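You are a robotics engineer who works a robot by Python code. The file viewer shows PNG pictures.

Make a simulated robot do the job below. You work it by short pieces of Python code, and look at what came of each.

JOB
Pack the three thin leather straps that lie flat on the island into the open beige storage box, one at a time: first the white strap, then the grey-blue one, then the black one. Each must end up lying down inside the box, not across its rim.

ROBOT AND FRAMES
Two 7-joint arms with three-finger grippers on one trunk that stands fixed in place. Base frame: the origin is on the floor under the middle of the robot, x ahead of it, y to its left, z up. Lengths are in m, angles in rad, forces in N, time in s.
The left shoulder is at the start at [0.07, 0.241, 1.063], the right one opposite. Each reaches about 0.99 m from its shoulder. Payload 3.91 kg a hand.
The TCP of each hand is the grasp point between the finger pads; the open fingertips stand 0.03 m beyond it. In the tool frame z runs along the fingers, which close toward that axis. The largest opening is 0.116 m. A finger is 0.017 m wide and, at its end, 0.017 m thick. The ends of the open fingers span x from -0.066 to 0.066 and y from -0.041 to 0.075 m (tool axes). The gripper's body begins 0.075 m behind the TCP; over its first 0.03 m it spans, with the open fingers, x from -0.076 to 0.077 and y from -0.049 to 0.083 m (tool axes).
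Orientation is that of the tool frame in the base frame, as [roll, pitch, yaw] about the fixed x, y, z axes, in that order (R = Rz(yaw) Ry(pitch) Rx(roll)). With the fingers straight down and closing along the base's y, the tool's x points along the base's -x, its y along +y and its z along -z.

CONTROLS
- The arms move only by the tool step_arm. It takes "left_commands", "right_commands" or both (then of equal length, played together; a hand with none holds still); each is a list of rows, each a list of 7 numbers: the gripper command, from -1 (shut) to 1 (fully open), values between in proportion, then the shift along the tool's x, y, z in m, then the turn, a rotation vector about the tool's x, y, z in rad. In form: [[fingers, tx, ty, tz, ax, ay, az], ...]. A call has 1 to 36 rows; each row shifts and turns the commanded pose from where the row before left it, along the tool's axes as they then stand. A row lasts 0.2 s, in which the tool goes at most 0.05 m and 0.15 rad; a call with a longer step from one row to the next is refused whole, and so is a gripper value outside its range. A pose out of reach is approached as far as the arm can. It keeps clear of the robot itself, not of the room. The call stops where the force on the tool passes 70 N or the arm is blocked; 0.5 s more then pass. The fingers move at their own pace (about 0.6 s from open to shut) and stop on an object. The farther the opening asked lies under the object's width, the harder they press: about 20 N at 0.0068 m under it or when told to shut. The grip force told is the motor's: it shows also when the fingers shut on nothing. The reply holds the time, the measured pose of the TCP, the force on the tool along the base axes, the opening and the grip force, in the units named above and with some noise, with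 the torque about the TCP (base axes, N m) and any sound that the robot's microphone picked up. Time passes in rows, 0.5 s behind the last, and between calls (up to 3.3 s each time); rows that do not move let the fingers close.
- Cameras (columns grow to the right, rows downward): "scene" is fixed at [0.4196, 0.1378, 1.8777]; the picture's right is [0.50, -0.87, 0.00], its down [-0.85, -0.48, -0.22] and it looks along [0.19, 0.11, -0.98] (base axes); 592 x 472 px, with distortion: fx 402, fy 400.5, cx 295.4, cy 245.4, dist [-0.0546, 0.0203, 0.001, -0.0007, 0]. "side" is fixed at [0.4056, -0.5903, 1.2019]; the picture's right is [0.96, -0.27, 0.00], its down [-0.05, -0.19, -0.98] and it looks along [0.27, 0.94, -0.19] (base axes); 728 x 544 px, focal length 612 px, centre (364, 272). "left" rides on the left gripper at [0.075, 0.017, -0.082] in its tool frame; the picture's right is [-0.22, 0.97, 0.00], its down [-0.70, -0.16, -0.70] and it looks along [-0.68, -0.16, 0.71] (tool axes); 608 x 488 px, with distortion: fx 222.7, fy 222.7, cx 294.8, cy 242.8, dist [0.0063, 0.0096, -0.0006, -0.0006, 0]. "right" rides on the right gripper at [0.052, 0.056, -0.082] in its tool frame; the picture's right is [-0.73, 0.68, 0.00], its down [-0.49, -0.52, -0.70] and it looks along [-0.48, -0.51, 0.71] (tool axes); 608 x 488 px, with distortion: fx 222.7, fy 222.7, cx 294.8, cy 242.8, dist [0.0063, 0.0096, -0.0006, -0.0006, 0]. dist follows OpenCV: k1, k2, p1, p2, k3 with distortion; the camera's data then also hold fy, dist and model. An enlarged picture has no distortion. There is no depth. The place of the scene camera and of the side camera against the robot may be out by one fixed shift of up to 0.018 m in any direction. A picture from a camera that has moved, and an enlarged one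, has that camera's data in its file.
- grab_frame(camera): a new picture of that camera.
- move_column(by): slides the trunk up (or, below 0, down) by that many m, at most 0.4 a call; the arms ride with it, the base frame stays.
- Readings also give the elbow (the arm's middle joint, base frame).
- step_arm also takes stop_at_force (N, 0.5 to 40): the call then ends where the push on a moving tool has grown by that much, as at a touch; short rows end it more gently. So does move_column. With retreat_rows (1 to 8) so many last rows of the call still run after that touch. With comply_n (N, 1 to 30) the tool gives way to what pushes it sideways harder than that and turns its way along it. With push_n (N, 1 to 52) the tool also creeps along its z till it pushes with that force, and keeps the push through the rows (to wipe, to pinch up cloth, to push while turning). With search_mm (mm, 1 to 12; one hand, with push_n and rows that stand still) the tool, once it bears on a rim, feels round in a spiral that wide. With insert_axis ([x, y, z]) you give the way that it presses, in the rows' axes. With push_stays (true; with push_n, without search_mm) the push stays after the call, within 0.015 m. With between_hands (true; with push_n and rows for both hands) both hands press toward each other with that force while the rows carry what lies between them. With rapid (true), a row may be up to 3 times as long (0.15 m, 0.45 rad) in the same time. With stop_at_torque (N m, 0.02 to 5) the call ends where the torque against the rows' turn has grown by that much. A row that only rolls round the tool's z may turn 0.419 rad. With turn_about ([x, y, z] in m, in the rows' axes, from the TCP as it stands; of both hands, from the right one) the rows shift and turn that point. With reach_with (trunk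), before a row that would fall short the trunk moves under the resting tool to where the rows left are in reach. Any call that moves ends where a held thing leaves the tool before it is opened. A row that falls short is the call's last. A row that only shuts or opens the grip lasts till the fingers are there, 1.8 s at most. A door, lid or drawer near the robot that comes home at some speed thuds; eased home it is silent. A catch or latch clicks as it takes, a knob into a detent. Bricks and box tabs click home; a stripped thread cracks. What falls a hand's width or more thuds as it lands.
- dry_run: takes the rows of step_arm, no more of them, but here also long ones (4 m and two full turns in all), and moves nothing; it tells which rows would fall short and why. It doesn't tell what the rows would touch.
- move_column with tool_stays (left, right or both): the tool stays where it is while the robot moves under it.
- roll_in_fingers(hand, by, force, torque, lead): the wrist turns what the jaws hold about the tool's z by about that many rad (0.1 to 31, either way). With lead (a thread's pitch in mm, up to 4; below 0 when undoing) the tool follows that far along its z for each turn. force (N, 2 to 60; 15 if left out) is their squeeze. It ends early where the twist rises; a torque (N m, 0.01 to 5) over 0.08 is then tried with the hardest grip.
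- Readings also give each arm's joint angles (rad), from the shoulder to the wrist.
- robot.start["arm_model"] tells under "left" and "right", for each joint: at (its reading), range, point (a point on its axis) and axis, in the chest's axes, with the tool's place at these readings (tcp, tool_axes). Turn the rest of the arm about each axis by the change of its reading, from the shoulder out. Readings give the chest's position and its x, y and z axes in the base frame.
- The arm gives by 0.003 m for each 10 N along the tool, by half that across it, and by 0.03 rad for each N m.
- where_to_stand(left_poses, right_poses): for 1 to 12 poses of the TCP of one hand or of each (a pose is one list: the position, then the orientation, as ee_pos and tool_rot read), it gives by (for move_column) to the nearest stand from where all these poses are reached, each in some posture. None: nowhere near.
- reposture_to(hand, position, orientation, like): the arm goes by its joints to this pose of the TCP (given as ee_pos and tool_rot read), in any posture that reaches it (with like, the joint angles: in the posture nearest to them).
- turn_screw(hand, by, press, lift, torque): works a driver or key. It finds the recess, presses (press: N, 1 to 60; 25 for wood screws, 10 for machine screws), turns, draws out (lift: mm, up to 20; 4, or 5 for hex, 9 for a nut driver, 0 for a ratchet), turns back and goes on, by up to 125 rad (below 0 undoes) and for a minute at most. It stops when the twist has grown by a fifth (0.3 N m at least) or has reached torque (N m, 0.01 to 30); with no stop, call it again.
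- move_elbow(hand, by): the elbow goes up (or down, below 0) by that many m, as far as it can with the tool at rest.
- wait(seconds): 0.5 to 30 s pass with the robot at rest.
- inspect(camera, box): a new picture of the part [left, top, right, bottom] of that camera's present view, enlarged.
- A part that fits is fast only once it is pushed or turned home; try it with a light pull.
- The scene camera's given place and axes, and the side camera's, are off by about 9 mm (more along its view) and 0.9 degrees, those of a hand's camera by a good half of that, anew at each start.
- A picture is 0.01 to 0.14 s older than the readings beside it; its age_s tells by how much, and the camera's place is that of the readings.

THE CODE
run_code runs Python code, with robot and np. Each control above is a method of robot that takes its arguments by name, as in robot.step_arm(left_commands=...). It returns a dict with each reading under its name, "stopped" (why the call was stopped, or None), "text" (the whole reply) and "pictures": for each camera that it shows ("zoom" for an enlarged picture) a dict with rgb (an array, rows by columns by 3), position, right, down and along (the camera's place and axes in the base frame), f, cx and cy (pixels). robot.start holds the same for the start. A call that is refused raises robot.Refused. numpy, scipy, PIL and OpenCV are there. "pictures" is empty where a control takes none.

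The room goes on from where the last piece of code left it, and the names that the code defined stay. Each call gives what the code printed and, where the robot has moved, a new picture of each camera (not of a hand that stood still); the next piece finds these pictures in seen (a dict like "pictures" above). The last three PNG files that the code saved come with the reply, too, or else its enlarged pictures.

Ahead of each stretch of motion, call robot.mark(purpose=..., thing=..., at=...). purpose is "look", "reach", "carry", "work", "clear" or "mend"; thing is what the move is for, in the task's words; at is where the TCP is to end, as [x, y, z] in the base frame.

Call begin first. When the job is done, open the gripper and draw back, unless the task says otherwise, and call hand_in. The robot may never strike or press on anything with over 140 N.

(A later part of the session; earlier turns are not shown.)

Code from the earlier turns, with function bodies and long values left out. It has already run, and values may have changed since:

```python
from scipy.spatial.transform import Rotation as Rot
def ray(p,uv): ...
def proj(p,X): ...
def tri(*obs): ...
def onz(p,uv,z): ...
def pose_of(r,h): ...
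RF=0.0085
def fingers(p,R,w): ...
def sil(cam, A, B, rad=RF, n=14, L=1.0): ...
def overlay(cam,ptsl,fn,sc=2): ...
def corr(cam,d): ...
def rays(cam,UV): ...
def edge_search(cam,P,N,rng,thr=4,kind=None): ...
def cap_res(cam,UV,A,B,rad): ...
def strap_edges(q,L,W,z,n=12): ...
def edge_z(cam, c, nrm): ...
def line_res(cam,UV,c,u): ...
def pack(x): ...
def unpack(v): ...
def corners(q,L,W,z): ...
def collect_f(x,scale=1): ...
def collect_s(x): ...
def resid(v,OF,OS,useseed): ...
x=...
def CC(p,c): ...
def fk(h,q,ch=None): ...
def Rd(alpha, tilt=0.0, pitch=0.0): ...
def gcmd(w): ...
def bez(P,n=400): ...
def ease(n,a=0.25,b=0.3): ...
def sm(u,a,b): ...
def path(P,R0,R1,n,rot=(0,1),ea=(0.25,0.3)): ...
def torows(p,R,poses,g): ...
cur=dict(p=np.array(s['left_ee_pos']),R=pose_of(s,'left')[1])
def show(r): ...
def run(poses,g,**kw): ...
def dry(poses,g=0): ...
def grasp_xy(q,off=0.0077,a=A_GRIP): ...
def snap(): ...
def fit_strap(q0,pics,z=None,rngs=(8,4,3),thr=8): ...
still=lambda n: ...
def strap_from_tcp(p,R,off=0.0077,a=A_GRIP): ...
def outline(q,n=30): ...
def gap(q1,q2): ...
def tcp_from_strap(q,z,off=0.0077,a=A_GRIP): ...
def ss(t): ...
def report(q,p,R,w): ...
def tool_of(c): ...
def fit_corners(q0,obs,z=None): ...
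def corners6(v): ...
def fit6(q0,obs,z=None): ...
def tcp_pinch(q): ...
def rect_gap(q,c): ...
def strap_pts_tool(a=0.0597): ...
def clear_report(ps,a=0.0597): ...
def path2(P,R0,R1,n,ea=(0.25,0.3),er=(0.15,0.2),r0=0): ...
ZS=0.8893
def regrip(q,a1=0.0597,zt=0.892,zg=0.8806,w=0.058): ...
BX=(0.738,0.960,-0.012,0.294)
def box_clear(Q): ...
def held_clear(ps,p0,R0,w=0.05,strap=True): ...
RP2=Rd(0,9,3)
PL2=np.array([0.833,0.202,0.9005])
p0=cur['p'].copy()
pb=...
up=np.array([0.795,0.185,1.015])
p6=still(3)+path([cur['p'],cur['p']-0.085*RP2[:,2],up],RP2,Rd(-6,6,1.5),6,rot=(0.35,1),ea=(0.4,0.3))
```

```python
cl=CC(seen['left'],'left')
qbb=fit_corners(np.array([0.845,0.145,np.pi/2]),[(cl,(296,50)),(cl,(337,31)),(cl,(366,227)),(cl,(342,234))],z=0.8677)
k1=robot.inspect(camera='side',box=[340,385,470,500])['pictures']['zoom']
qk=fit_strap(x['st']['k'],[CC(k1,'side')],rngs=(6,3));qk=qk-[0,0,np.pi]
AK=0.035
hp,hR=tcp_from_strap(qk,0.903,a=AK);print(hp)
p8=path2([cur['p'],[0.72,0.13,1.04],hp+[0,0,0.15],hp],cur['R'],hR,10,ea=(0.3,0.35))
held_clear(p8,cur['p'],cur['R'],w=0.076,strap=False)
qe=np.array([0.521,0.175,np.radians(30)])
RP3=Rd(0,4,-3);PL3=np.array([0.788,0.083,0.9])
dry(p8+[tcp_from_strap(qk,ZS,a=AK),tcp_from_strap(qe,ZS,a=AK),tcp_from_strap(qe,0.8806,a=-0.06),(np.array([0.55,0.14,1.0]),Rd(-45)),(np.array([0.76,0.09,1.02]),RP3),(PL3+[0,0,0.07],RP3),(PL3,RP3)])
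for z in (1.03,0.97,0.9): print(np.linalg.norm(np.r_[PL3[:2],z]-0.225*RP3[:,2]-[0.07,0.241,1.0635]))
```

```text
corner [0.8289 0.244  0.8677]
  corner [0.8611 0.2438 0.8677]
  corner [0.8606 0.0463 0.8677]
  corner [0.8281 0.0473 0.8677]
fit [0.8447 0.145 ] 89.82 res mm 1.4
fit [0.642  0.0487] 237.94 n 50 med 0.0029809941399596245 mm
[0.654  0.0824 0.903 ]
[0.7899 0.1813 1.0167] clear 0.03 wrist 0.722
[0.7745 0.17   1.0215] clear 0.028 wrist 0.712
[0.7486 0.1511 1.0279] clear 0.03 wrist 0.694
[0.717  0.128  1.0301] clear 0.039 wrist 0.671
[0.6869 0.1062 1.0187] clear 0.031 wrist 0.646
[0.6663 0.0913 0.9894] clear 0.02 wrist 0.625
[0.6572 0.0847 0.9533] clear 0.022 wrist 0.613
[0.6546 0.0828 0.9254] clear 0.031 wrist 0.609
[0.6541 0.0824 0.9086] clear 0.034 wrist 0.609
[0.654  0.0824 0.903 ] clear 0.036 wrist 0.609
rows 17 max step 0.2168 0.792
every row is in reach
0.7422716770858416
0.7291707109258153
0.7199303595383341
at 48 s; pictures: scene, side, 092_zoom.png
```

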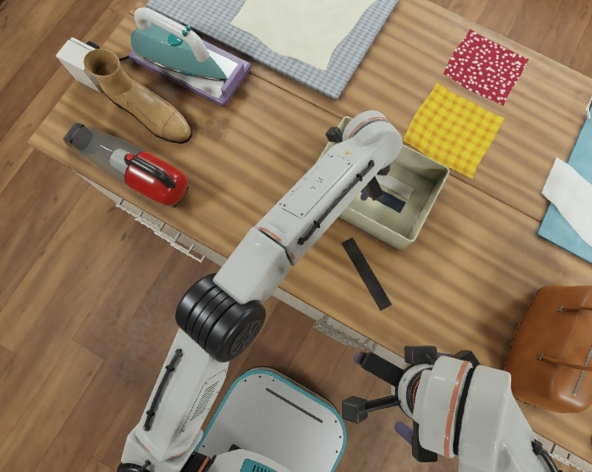

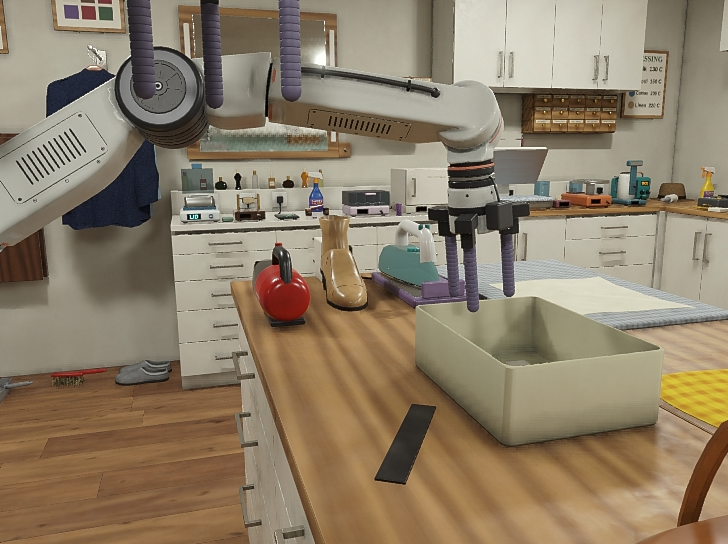

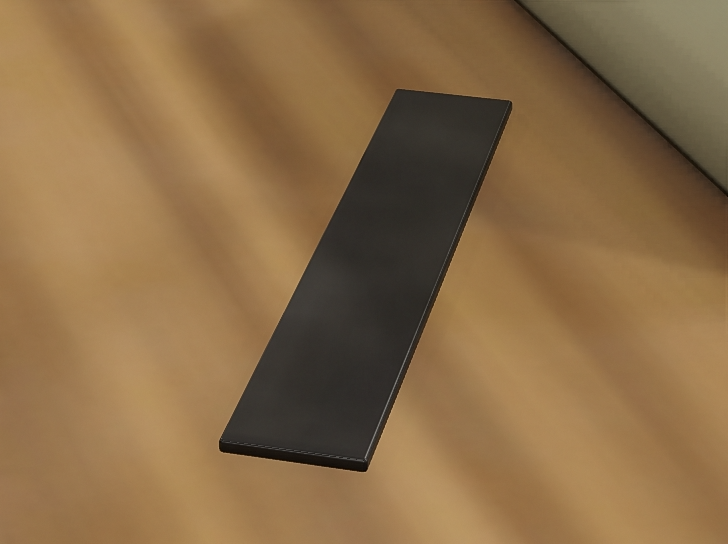

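```python
p8=path2([cur['p'],[0.71,0.16,1.04],hp+[-0.004,0.015,0.15],hp],cur['R'],hR,11,ea=(0.3,0.35))
held_clear(p8,cur['p'],cur['R'],w=0.076,strap=False)
robot.mark(purpose='reach',thing='black strap',at=[float(hp[0]),float(hp[1]),0.889])
r=run(p8,gcmd(0.076))
k1=robot.inspect(camera='side',box=[340,385,470,500])['pictures']['zoom']
qk1=fit_strap(qk,[CC(k1,'side')],rngs=(6,3));qk2=fit_strap(qk,[CC(robot.grab_frame(camera='left')['pictures']['left'],'left')],rngs=(5,3))
```

```text
[0.79   0.1835 1.0165] clear 0.029 wrist 0.722
[0.7752 0.1784 1.0207] clear 0.027 wrist 0.711
[0.7511 0.168  1.0266] clear 0.029 wrist 0.693
[0.7205 0.1511 1.0304] clear 0.038 wrist 0.67
[0.6921 0.1307 1.0251] clear 0.038 wrist 0.647
[0.6706 0.1109 1.0054] clear 0.026 wrist 0.627
[0.6591 0.0966 0.9751] clear 0.023 wrist 0.614
[0.6548 0.0884 0.9442] clear 0.029 wrist 0.609
[0.6539 0.0846 0.9214] clear 0.033 wrist 0.608
[0.6539 0.0829 0.9076] clear 0.035 wrist 0.608
[0.654  0.0824 0.903 ] clear 0.036 wrist 0.609
rows 11 max step 0.0354 0.051
t 51.4 stop None p [0.6535 0.0827 0.9039] alpha -32.19 z-axis [ 0.0039 -0.0024 -1.    ] F [0.0, 0.3, -0.4] M [-0.01, 0.0, 0.04] w 0.0754 gf 0.1
   q [2.412, 0.014, 0.403, 1.489, -0.016, -1.155, -1.333] elbow [0.3393, 0.234, 1.3184] err [-0.0005  0.0003  0.0009] [-0.0024 -0.0039 -0.0023]
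fit [0.642  0.0487] 57.94 n 50 med 0.0030896441833500854 mm
fit [0.6406 0.0493] 58.0 n 50 med 0.13989492275977894 mm
at 51 s; pictures: scene, left, side, 096_zoom.png
```

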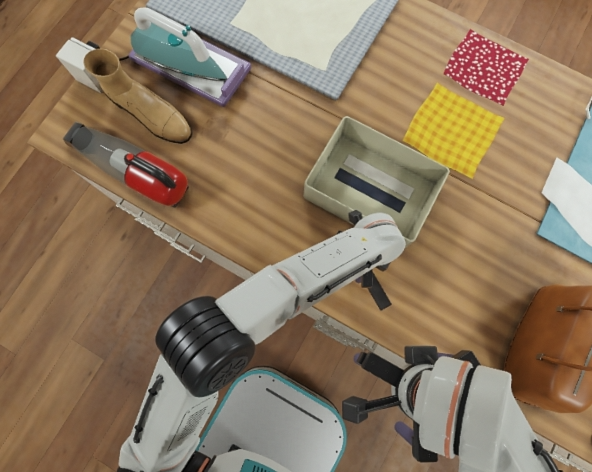

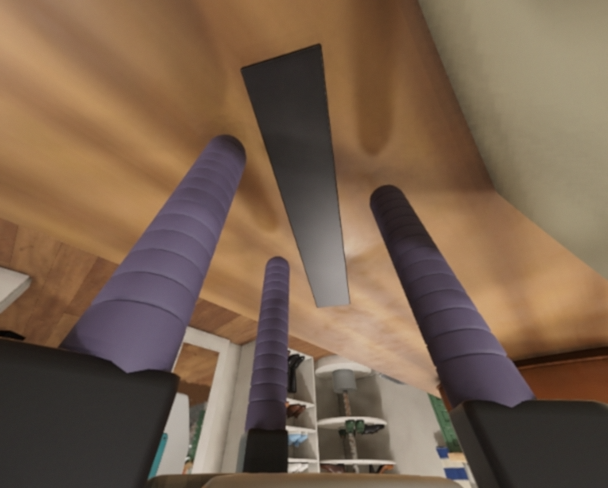

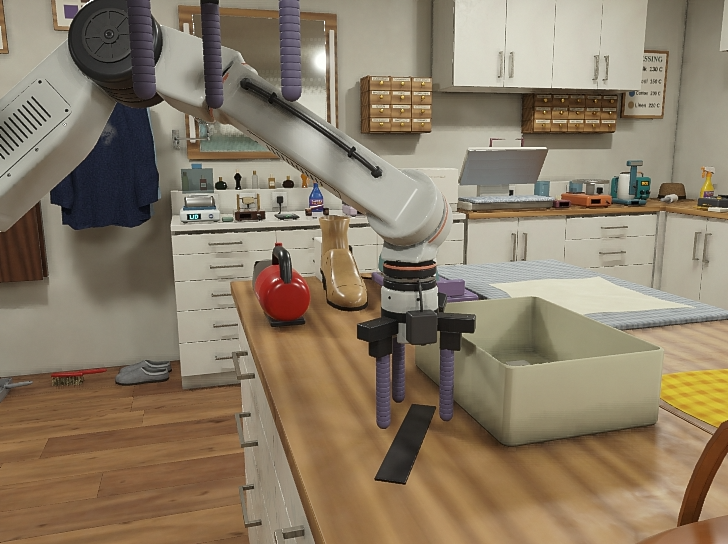

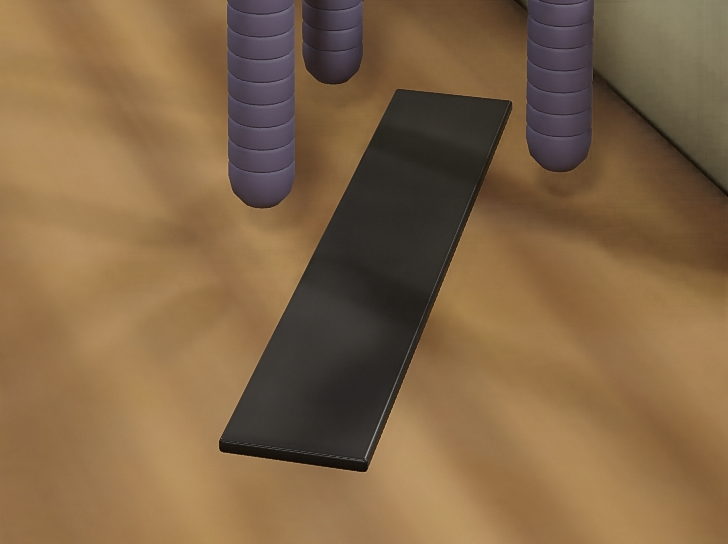

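```python
ps=[(np.r_[hp[:2]+[-0.0005,0.0003],z],hR) for z in (0.899,0.894,0.891,0.8898,ZS,ZS,ZS,ZS)]
r=run(ps,[gcmd(w) for w in (0.076,0.076,0.076,0.064,0.054,0.046,0.041,0.041)]);print(r.get('left_mean force'))
ok=r['stopped'] is None and 2.5<r['left_wrist_force'][2]<10
if ok:
    qs=strap_from_tcp(cur['p'],cur['R'],a=AK);qe=np.array([0.5205,0.14,np.radians(30)]);assert abs(qs[2]-qe[2])<0.8
    ps=[tcp_from_strap(qs+(qe-qs)*u,ZS,a=AK) for u in ease(11,0.3,0.3)]
    robot.mark(purpose='work',thing='black strap',at=list(map(float,ps[-1][0])))
    r=run(ps,gcmd(0.041))
    j1=robot.inspect(camera='side',box=[220,360,400,480])['pictures']['zoom']
    j2=robot.grab_frame(camera='left')['pictures']['left']
    qb1=fit_strap(qe,[CC(j2,'left')],rngs=(10,5,3))
    qb2=fit_strap(qe,[CC(j1,'side')],rngs=(14,6,3))
    c_=CC(j1,'side');overlay(c_,[np.c_[outline(qb2,12),np.full(48,x['z'])]],'o1.png',1)
    c_=CC(j2,'left');overlay(c_,[np.c_[outline(qb1,12),np.full(48,x['z'])],np.array([[0.5,y,0.8595] for y in np.arange(0.0,0.3,0.005)])],'o2.png',2)
```

```text
rows 8 max step 0.005 0.0
t 53.3 stop None p [0.6534 0.082  0.8922] alpha -32.07 z-axis [ 0.0008 -0.0017 -1.    ] F [-0.1, -0.3, 3.7] M [-0.02, -0.03, 0.03] w 0.0391 gf 0.8
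   q [2.393, 0.009, 0.398, 1.489, -0.026, -1.134, -1.337] elbow [0.3424, 0.2323, 1.3138] err [-0.0001 -0.0007  0.0029] [-0.0017 -0.0008 -0.0003]
[-0.1, 0.18, 2.48]
rows 11 max step 0.0174 0.063
t 55.8 stop None p [0.5466 0.1642 0.8918] alpha -59.86 z-axis [ 0.0042 -0.0052 -1.    ] F [0.8, -0.8, 5.4] M [-0.09, -0.09, 0.01] w 0.0408 gf 1.1
   q [2.604, 0.283, 0.386, 1.948, -0.326, -0.976, -1.731] elbow [0.2801, 0.332, 1.3559] err [-0.0004  0.      0.0025] [-0.0052 -0.0042  0.0024]
fit [0.5205 0.1383] 30.09 n 44 med 0.20932950415757184 mm
fit [0.5211 0.1392] 30.16 n 46 med 0.10222737969788324 mm
at 56 s; pictures: scene, left, side, o1.png, o2.png
```

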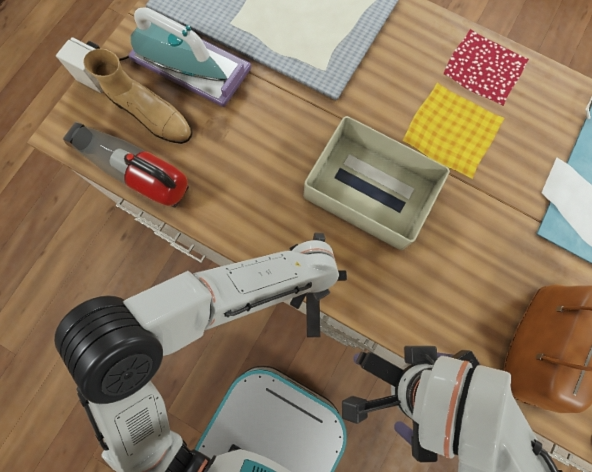

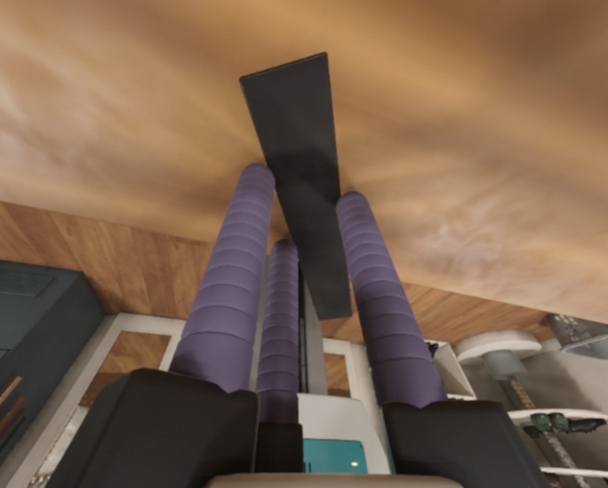

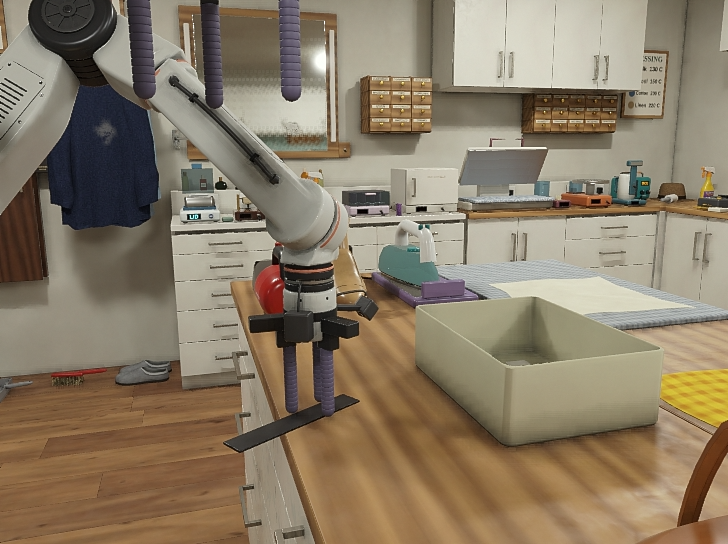

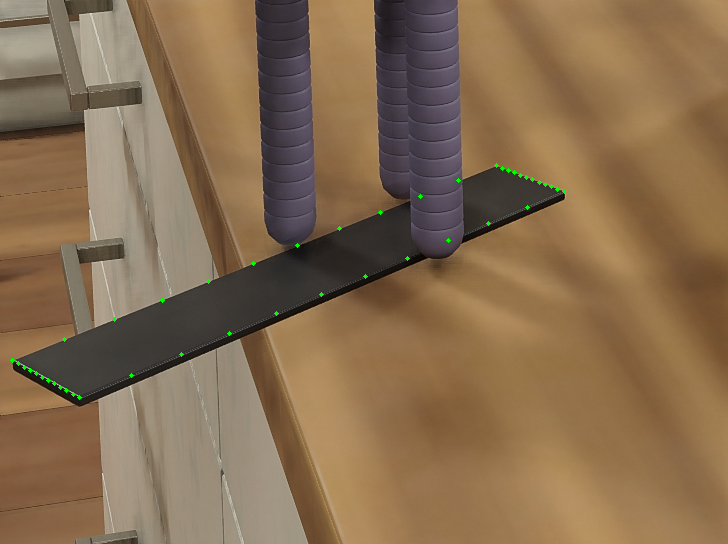

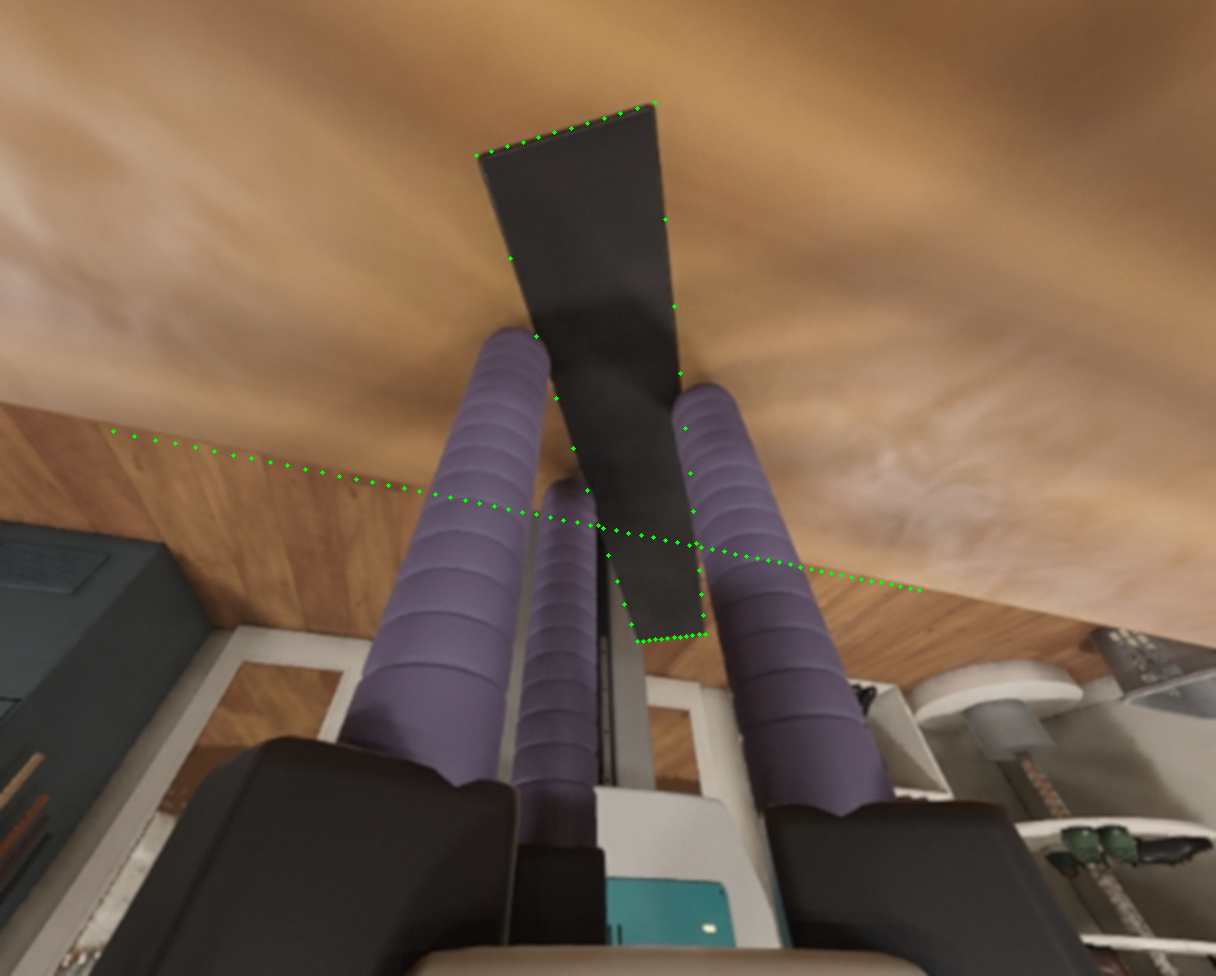

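```python
qk3=np.array([0.5208,0.1388,np.radians(30.1)])
u=np.array([np.cos(qk3[2]),np.sin(qk3[2])]);a0=(cur['p'][:2]-qk3[:2])@u;a1=-0.058;zt=0.892;zg=0.8806;w=0.060
f=lambda a,z:tcp_from_strap(qk3,z,off=0.009,a=a)
ps=[(np.r_[cur['p'][:2],0.8905],cur['R']),f(a0,zt)]
ps+=[f(a0+(a1-a0)*t,z) for t,z in[(0.06,zt),(0.22,zt),(0.43,zt),(0.64,zt),(0.82,zt),(0.94,zt),(0.99,zt-0.002),(1,zt-0.007),(1,zg+0.001),(1,zg),(1,zg),(1,zg)]]
for p,R in ps: print(p,[float(round(rect_gap(qk3,f_[0]),4)) for f_ in fingers(p,R,w)],[float(round(0.5-f_[0][0]-RF,4)) for f_ in fingers(p,R,w)])
robot.mark(purpose='reach',thing='black strap',at=list(map(float,ps[-1][0])))
r=run(ps,[gcmd(w)]*(len(ps)-2)+[gcmd(0.044)]*2)
j1=robot.inspect(camera='side',box=[200,360,380,480])
j2=robot.inspect(camera='left',box=[180,0,460,360])
```

```text
[0.547  0.1642 0.8905] [0.0045, 0.003, 0.0028] [-0.0747, -0.017, -0.0747]
[0.5469 0.1643 0.892 ] [0.0043, 0.0031, 0.0031] [-0.0747, -0.0169, -0.0746]
[0.542  0.1615 0.892 ] [0.0043, 0.0031, 0.0031] [-0.0698, -0.012, -0.0697]
[0.5291 0.154  0.892 ] [0.0043, 0.0031, 0.0031] [-0.0569, 0.0009, -0.0568]
[0.5121 0.1442 0.892 ] [0.0043, 0.0031, 0.0031] [-0.04, 0.0179, -0.0398]
[0.4952 0.1344 0.892 ] [0.0043, 0.0031, 0.0031] [-0.023, 0.0348, -0.0229]
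[0.4806 0.1259 0.892 ] [0.0043, 0.0031, 0.0031] [-0.0085, 0.0494, -0.0083]
[0.471  0.1203 0.892 ] [0.0043, 0.0031, 0.0031] [0.0012, 0.059, 0.0014]
[0.4669 0.118  0.89  ] [0.0043, 0.0031, 0.0031] [0.0053, 0.0631, 0.0054]
[0.4661 0.1175 0.885 ] [0.0043, 0.0031, 0.0031] [0.0061, 0.0639, 0.0062]
[0.4661 0.1175 0.8816] [0.0043, 0.0031, 0.0031] [0.0061, 0.0639, 0.0062]
[0.4661 0.1175 0.8806] [0.0043, 0.0031, 0.0031] [0.0061, 0.0639, 0.0062]
[0.4661 0.1175 0.8806] [0.0043, 0.0031, 0.0031] [0.0061, 0.0639, 0.0062]
[0.4661 0.1175 0.8806] [0.0043, 0.0031, 0.0031] [0.0061, 0.0639, 0.0062]
rows 14 max step 0.0196 0.002
t 59.3 stop None p [0.4655 0.1187 0.8816] alpha -59.92 z-axis [-0.0022  0.0017 -1.    ] F [0.7, 0.6, -0.5] M [0.0, 0.03, 0.01] w 0.0495 gf 15.6
   q [2.705, 0.204, 0.45, 2.169, -0.339, -0.841, -1.613] elbow [0.2496, 0.3032, 1.3829] err [-0.0006  0.0012  0.001 ] [ 0.0017  0.0022 -0.0003]
at 59 s; pictures: scene, left, side, 105_zoom.png, 106_zoom.png
```

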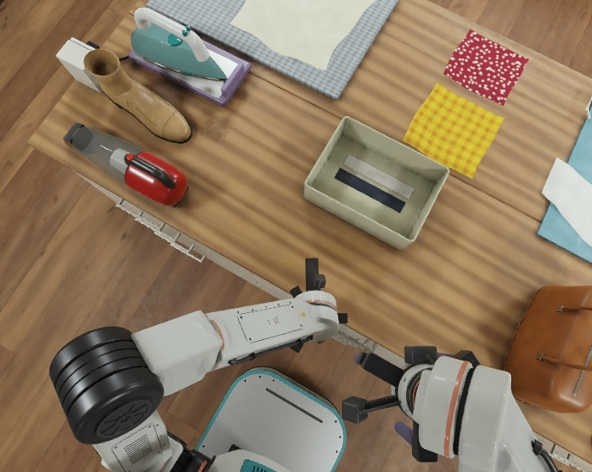

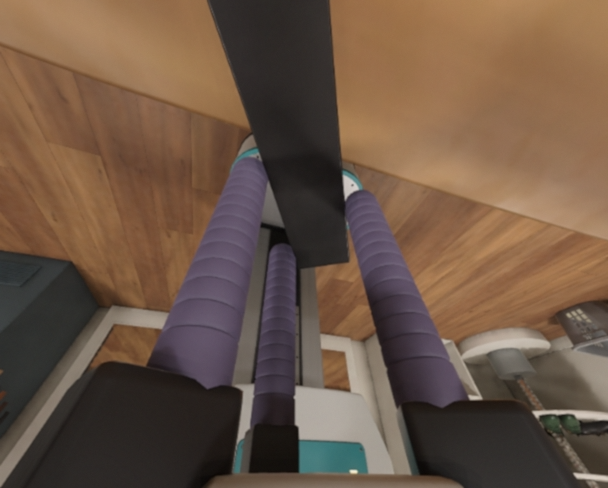

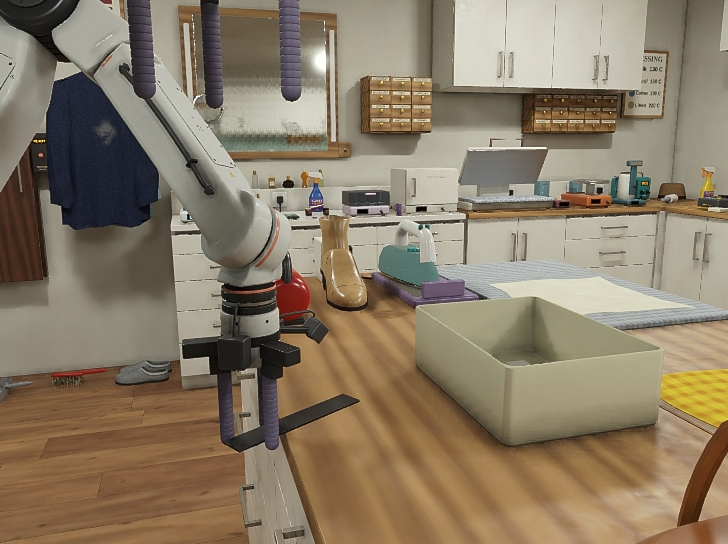

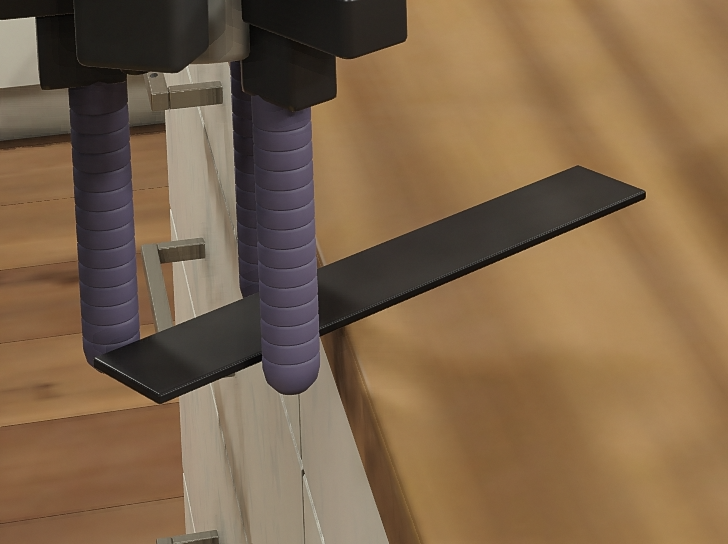

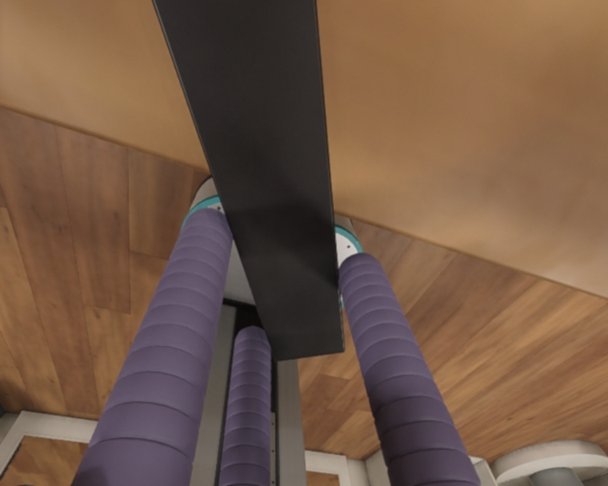

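```python
def held_clear2(ps,p0,R0,sx0,w=0.05):
    prev=(p0,R0)
    for p,R in ps:
        m=1
        for t in (0.25,0.5,0.75,1):
            pp=prev[0]+(p-prev[0])*t;RR=Rot.from_rotvec(Rot.from_matrix(R@prev[1].T).as_rotvec()*t).as_matrix()@prev[1]
            m=min(m,box_clear(pp+np.array([[sx+sx0,0.0083+sy,0.0205] for sx in np.linspace(-.1,.1,41) for sy in(-0.0167,0,0.0167)])@RR.T).min())
            m=min(m,box_clear(np.concatenate([np.linspace(a,b,20) for a,b in fingers(pp,RR,w)])).min()-RF)
        print(p,'clear',round(m,3),'wrist',np.linalg.norm(p-0.225*R[:,2]-[0.07,0.241,1.0635]).round(3));prev=(p,R)
RP3=Rd(0,4,-3);PL3=np.array([0.789,0.086,0.899]);p0=cur['p'].copy()
pk=path([p0,p0+[0,0.005,0.10],[0.56,0.125,1.02],[0.76,0.10,1.04],[0.80,0.088,1.09],PL3+[-0.002,0,0.09],PL3],cur['R'],RP3,20,rot=(0.06,0.70),ea=(0.22,0.3))
held_clear2(pk,p0,cur['R'],0.058);dry(pk)
```

```text
[0.4662 0.1177 0.8845] clear 0.123 wrist 0.417
[0.4671 0.1183 0.896 ] clear 0.122 wrist 0.42
[0.4716 0.1191 0.9148] clear 0.118 wrist 0.426
[0.4843 0.1198 0.9386] clear 0.109 wrist 0.442
[0.5077 0.1197 0.9624] clear 0.092 wrist 0.469
[0.5361 0.1186 0.9811] clear 0.074 wrist 0.499
[0.5667 0.1167 0.9959] clear 0.059 wrist 0.53
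[0.5984 0.1141 1.0081] clear 0.049 wrist 0.561
[0.6307 0.1111 1.0183] clear 0.044 wrist 0.593
[0.6636 0.1075 1.0265] clear 0.043 wrist 0.624
[0.6969 0.1034 1.0325] clear 0.044 wrist 0.656
[0.7305 0.0987 1.0345] clear 0.045 wrist 0.687
[0.7629 0.0932 1.0268] clear 0.034 wrist 0.716
[0.7829 0.0888 1.0006] clear 0.021 wrist 0.729
[0.788  0.087  0.9699] clear 0.019 wrist 0.728
[0.7887 0.0863 0.9444] clear 0.019 wrist 0.725
[0.7888 0.0861 0.9245] clear 0.018 wrist 0.723
[0.7888 0.086  0.9104] clear 0.017 wrist 0.721
[0.7889 0.086  0.9018] clear 0.017 wrist 0.72
[0.789 0.086 0.899] clear 0.016 wrist 0.72
rows 20 max step 0.0341 0.138
every row is in reach
at 59 s; pictures: scene, side
```

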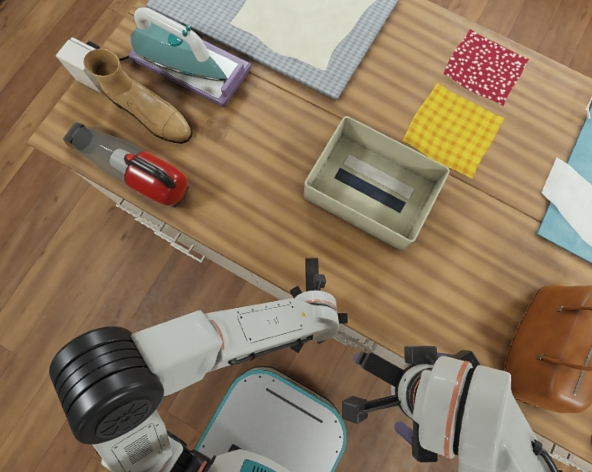

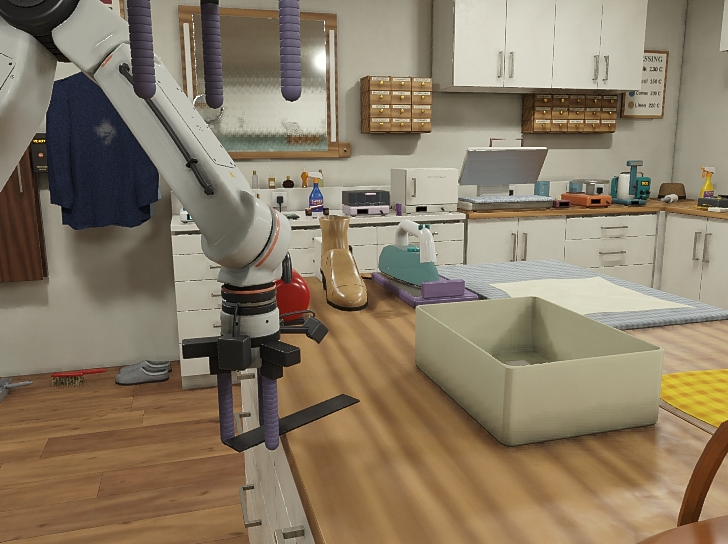

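```python
pk=path([p0,p0+[0,0.005,0.10],[0.56,0.125,1.02],[0.76,0.10,1.04],[0.815,0.088,1.09],PL3+[0.003,0,0.09],PL3],cur['R'],RP3,21,rot=(0.06,0.70),ea=(0.22,0.33))
robot.mark(purpose='carry',thing='black strap',at=list(map(float,PL3)))
r=run(pk,gcmd(0.044))
```

```text
rows 21 max step 0.0335 0.134
t 64.0 stop None p [0.7884 0.0852 0.9011] alpha 0.05 z-axis [ 0.0694 -0.052  -0.9962] F [0.1, 0.2, -0.7] M [0.0, 0.02, 0.02] w 0.0495 gf 15.3
   q [2.108, -0.096, 0.264, 0.878, 0.234, -1.368, -0.916] elbow [0.401, 0.1995, 1.224] err [-0.0006 -0.0008  0.0021] [ 0.0004  0.0002 -0.0028]
at 64 s; pictures: scene, left, side
```

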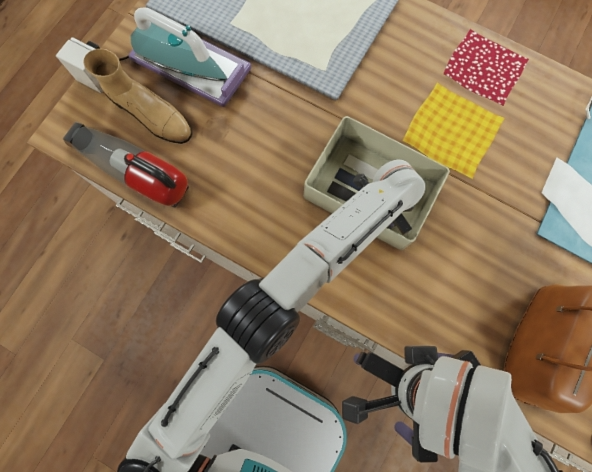

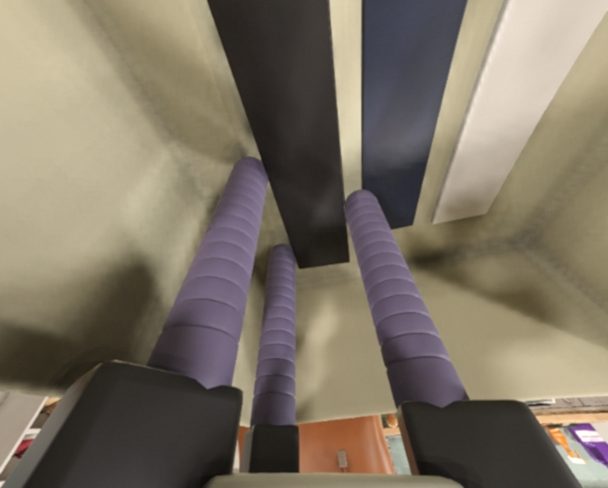

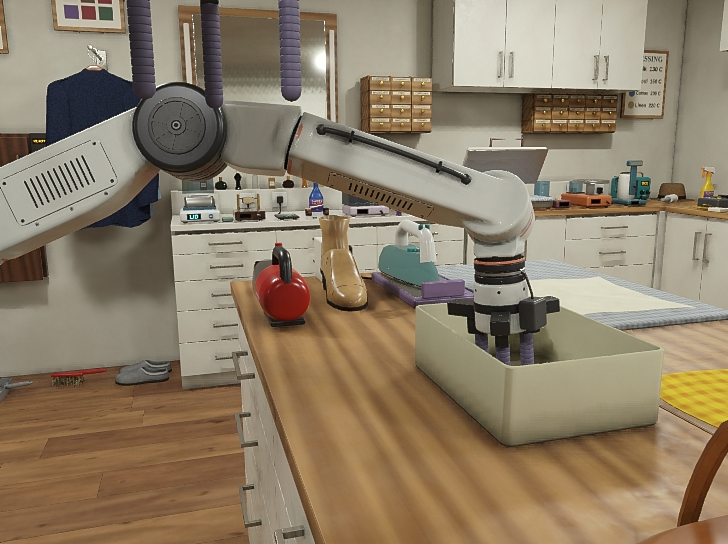

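```python
endp=np.array([0.63,0.27,1.09]);p0=cur['p'].copy()
p9=still(3)+path([p0,p0+[0.003,0,0.12],p0+[0.0,0.01,0.19],[0.72,0.19,1.09],endp],RP3,Rd(0),14,rot=(0.3,1),ea=(0.3,0.3))
g=[gcmd(0.060) if p[2]<1.02 else 1.0 for p,_ in p9]
held_clear(p9,cur['p'],cur['R'],w=0.060,strap=False)
robot.mark(purpose='clear',thing='black strap',at=list(map(float,endp)))
r=run(p9,g)
m1=robot.inspect(camera='scene',box=[280,95,480,260])['pictures']['zoom']
```

```text
[0.789 0.086 0.899] clear 0.014 wrist 0.72
[0.789 0.086 0.899] clear 0.014 wrist 0.72
[0.789 0.086 0.899] clear 0.014 wrist 0.72
[0.7891 0.086  0.9036] clear 0.014 wrist 0.721
[0.7894 0.0861 0.9173] clear 0.015 wrist 0.722
[0.7896 0.0867 0.9401] clear 0.016 wrist 0.725
[0.7889 0.0891 0.9719] clear 0.018 wrist 0.729
[0.7848 0.0963 1.0091] clear 0.018 wrist 0.732
[0.7744 0.1115 1.0425] clear 0.031 wrist 0.729
[0.7562 0.1354 1.0661] clear 0.056 wrist 0.718
[0.7334 0.1631 1.0793] clear 0.077 wrist 0.701
[0.7085 0.1915 1.0859] clear 0.094 wrist 0.68
[0.6826 0.2193 1.0889] clear 0.098 wrist 0.659
[0.6601 0.242  1.0898] clear 0.102 wrist 0.64
[0.6435 0.2577 1.09  ] clear 0.108 wrist 0.626
[0.6334 0.267  1.09  ] clear 0.115 wrist 0.617
[0.63 0.27 1.09] clear 0.119 wrist 0.615
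rows 17 max step 0.0383 0.016
t 68.8 stop None p [0.6295 0.2708 1.0919] alpha -0.05 z-axis [-0.0016 -0.003  -1.    ] F [1.0, 0.4, 0.2] M [0.01, 0.0, -0.01] w 0.1157 gf 0.1
   q [2.738, 0.211, 0.157, 1.449, 0.206, -1.576, -0.974] elbow [0.2415, 0.3123, 1.385] err [-0.0005  0.0008  0.0019] [-0.003   0.0016 -0.0008]
at 69 s; pictures: scene, left, side, 113_zoom.png
```

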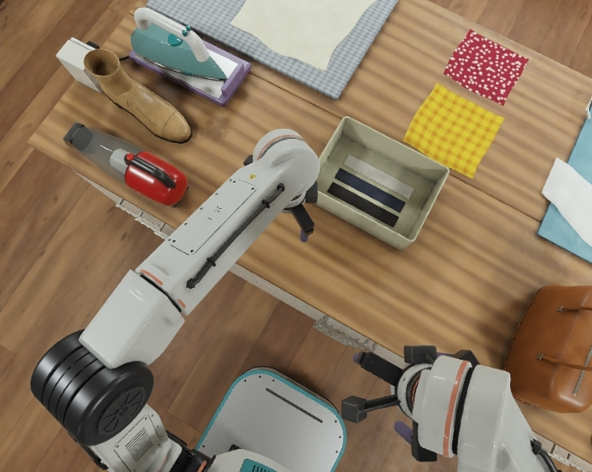

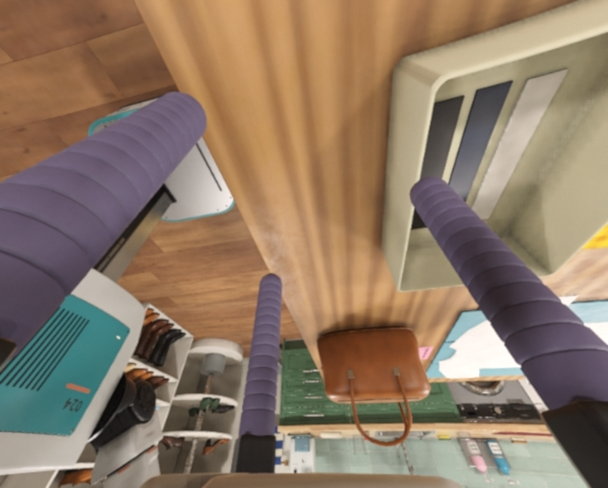

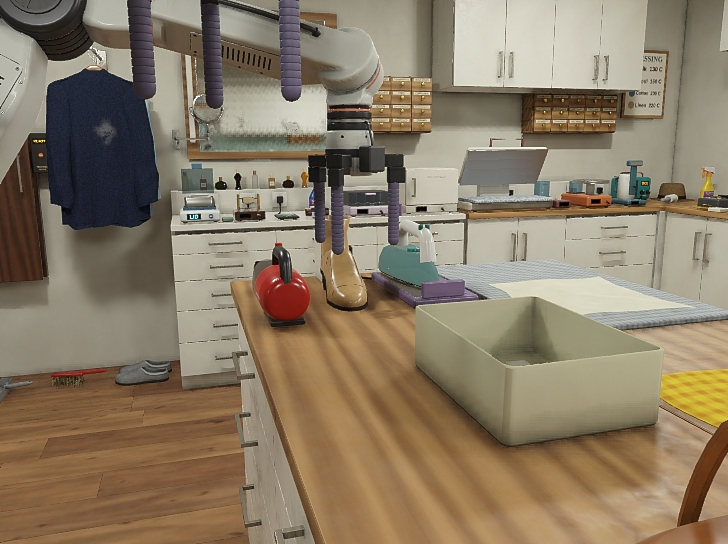

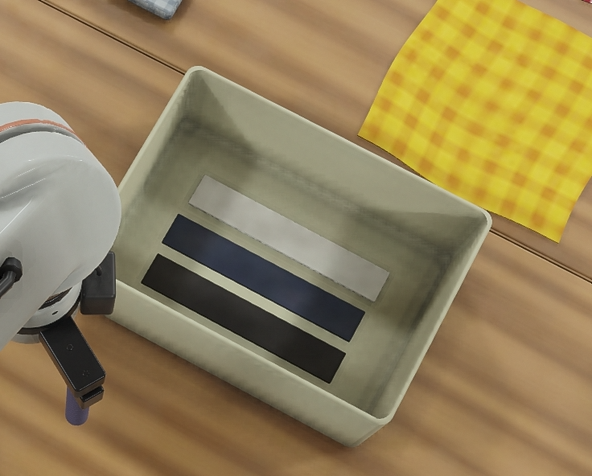

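Request:
hand_in()

```text
Handed in.
```

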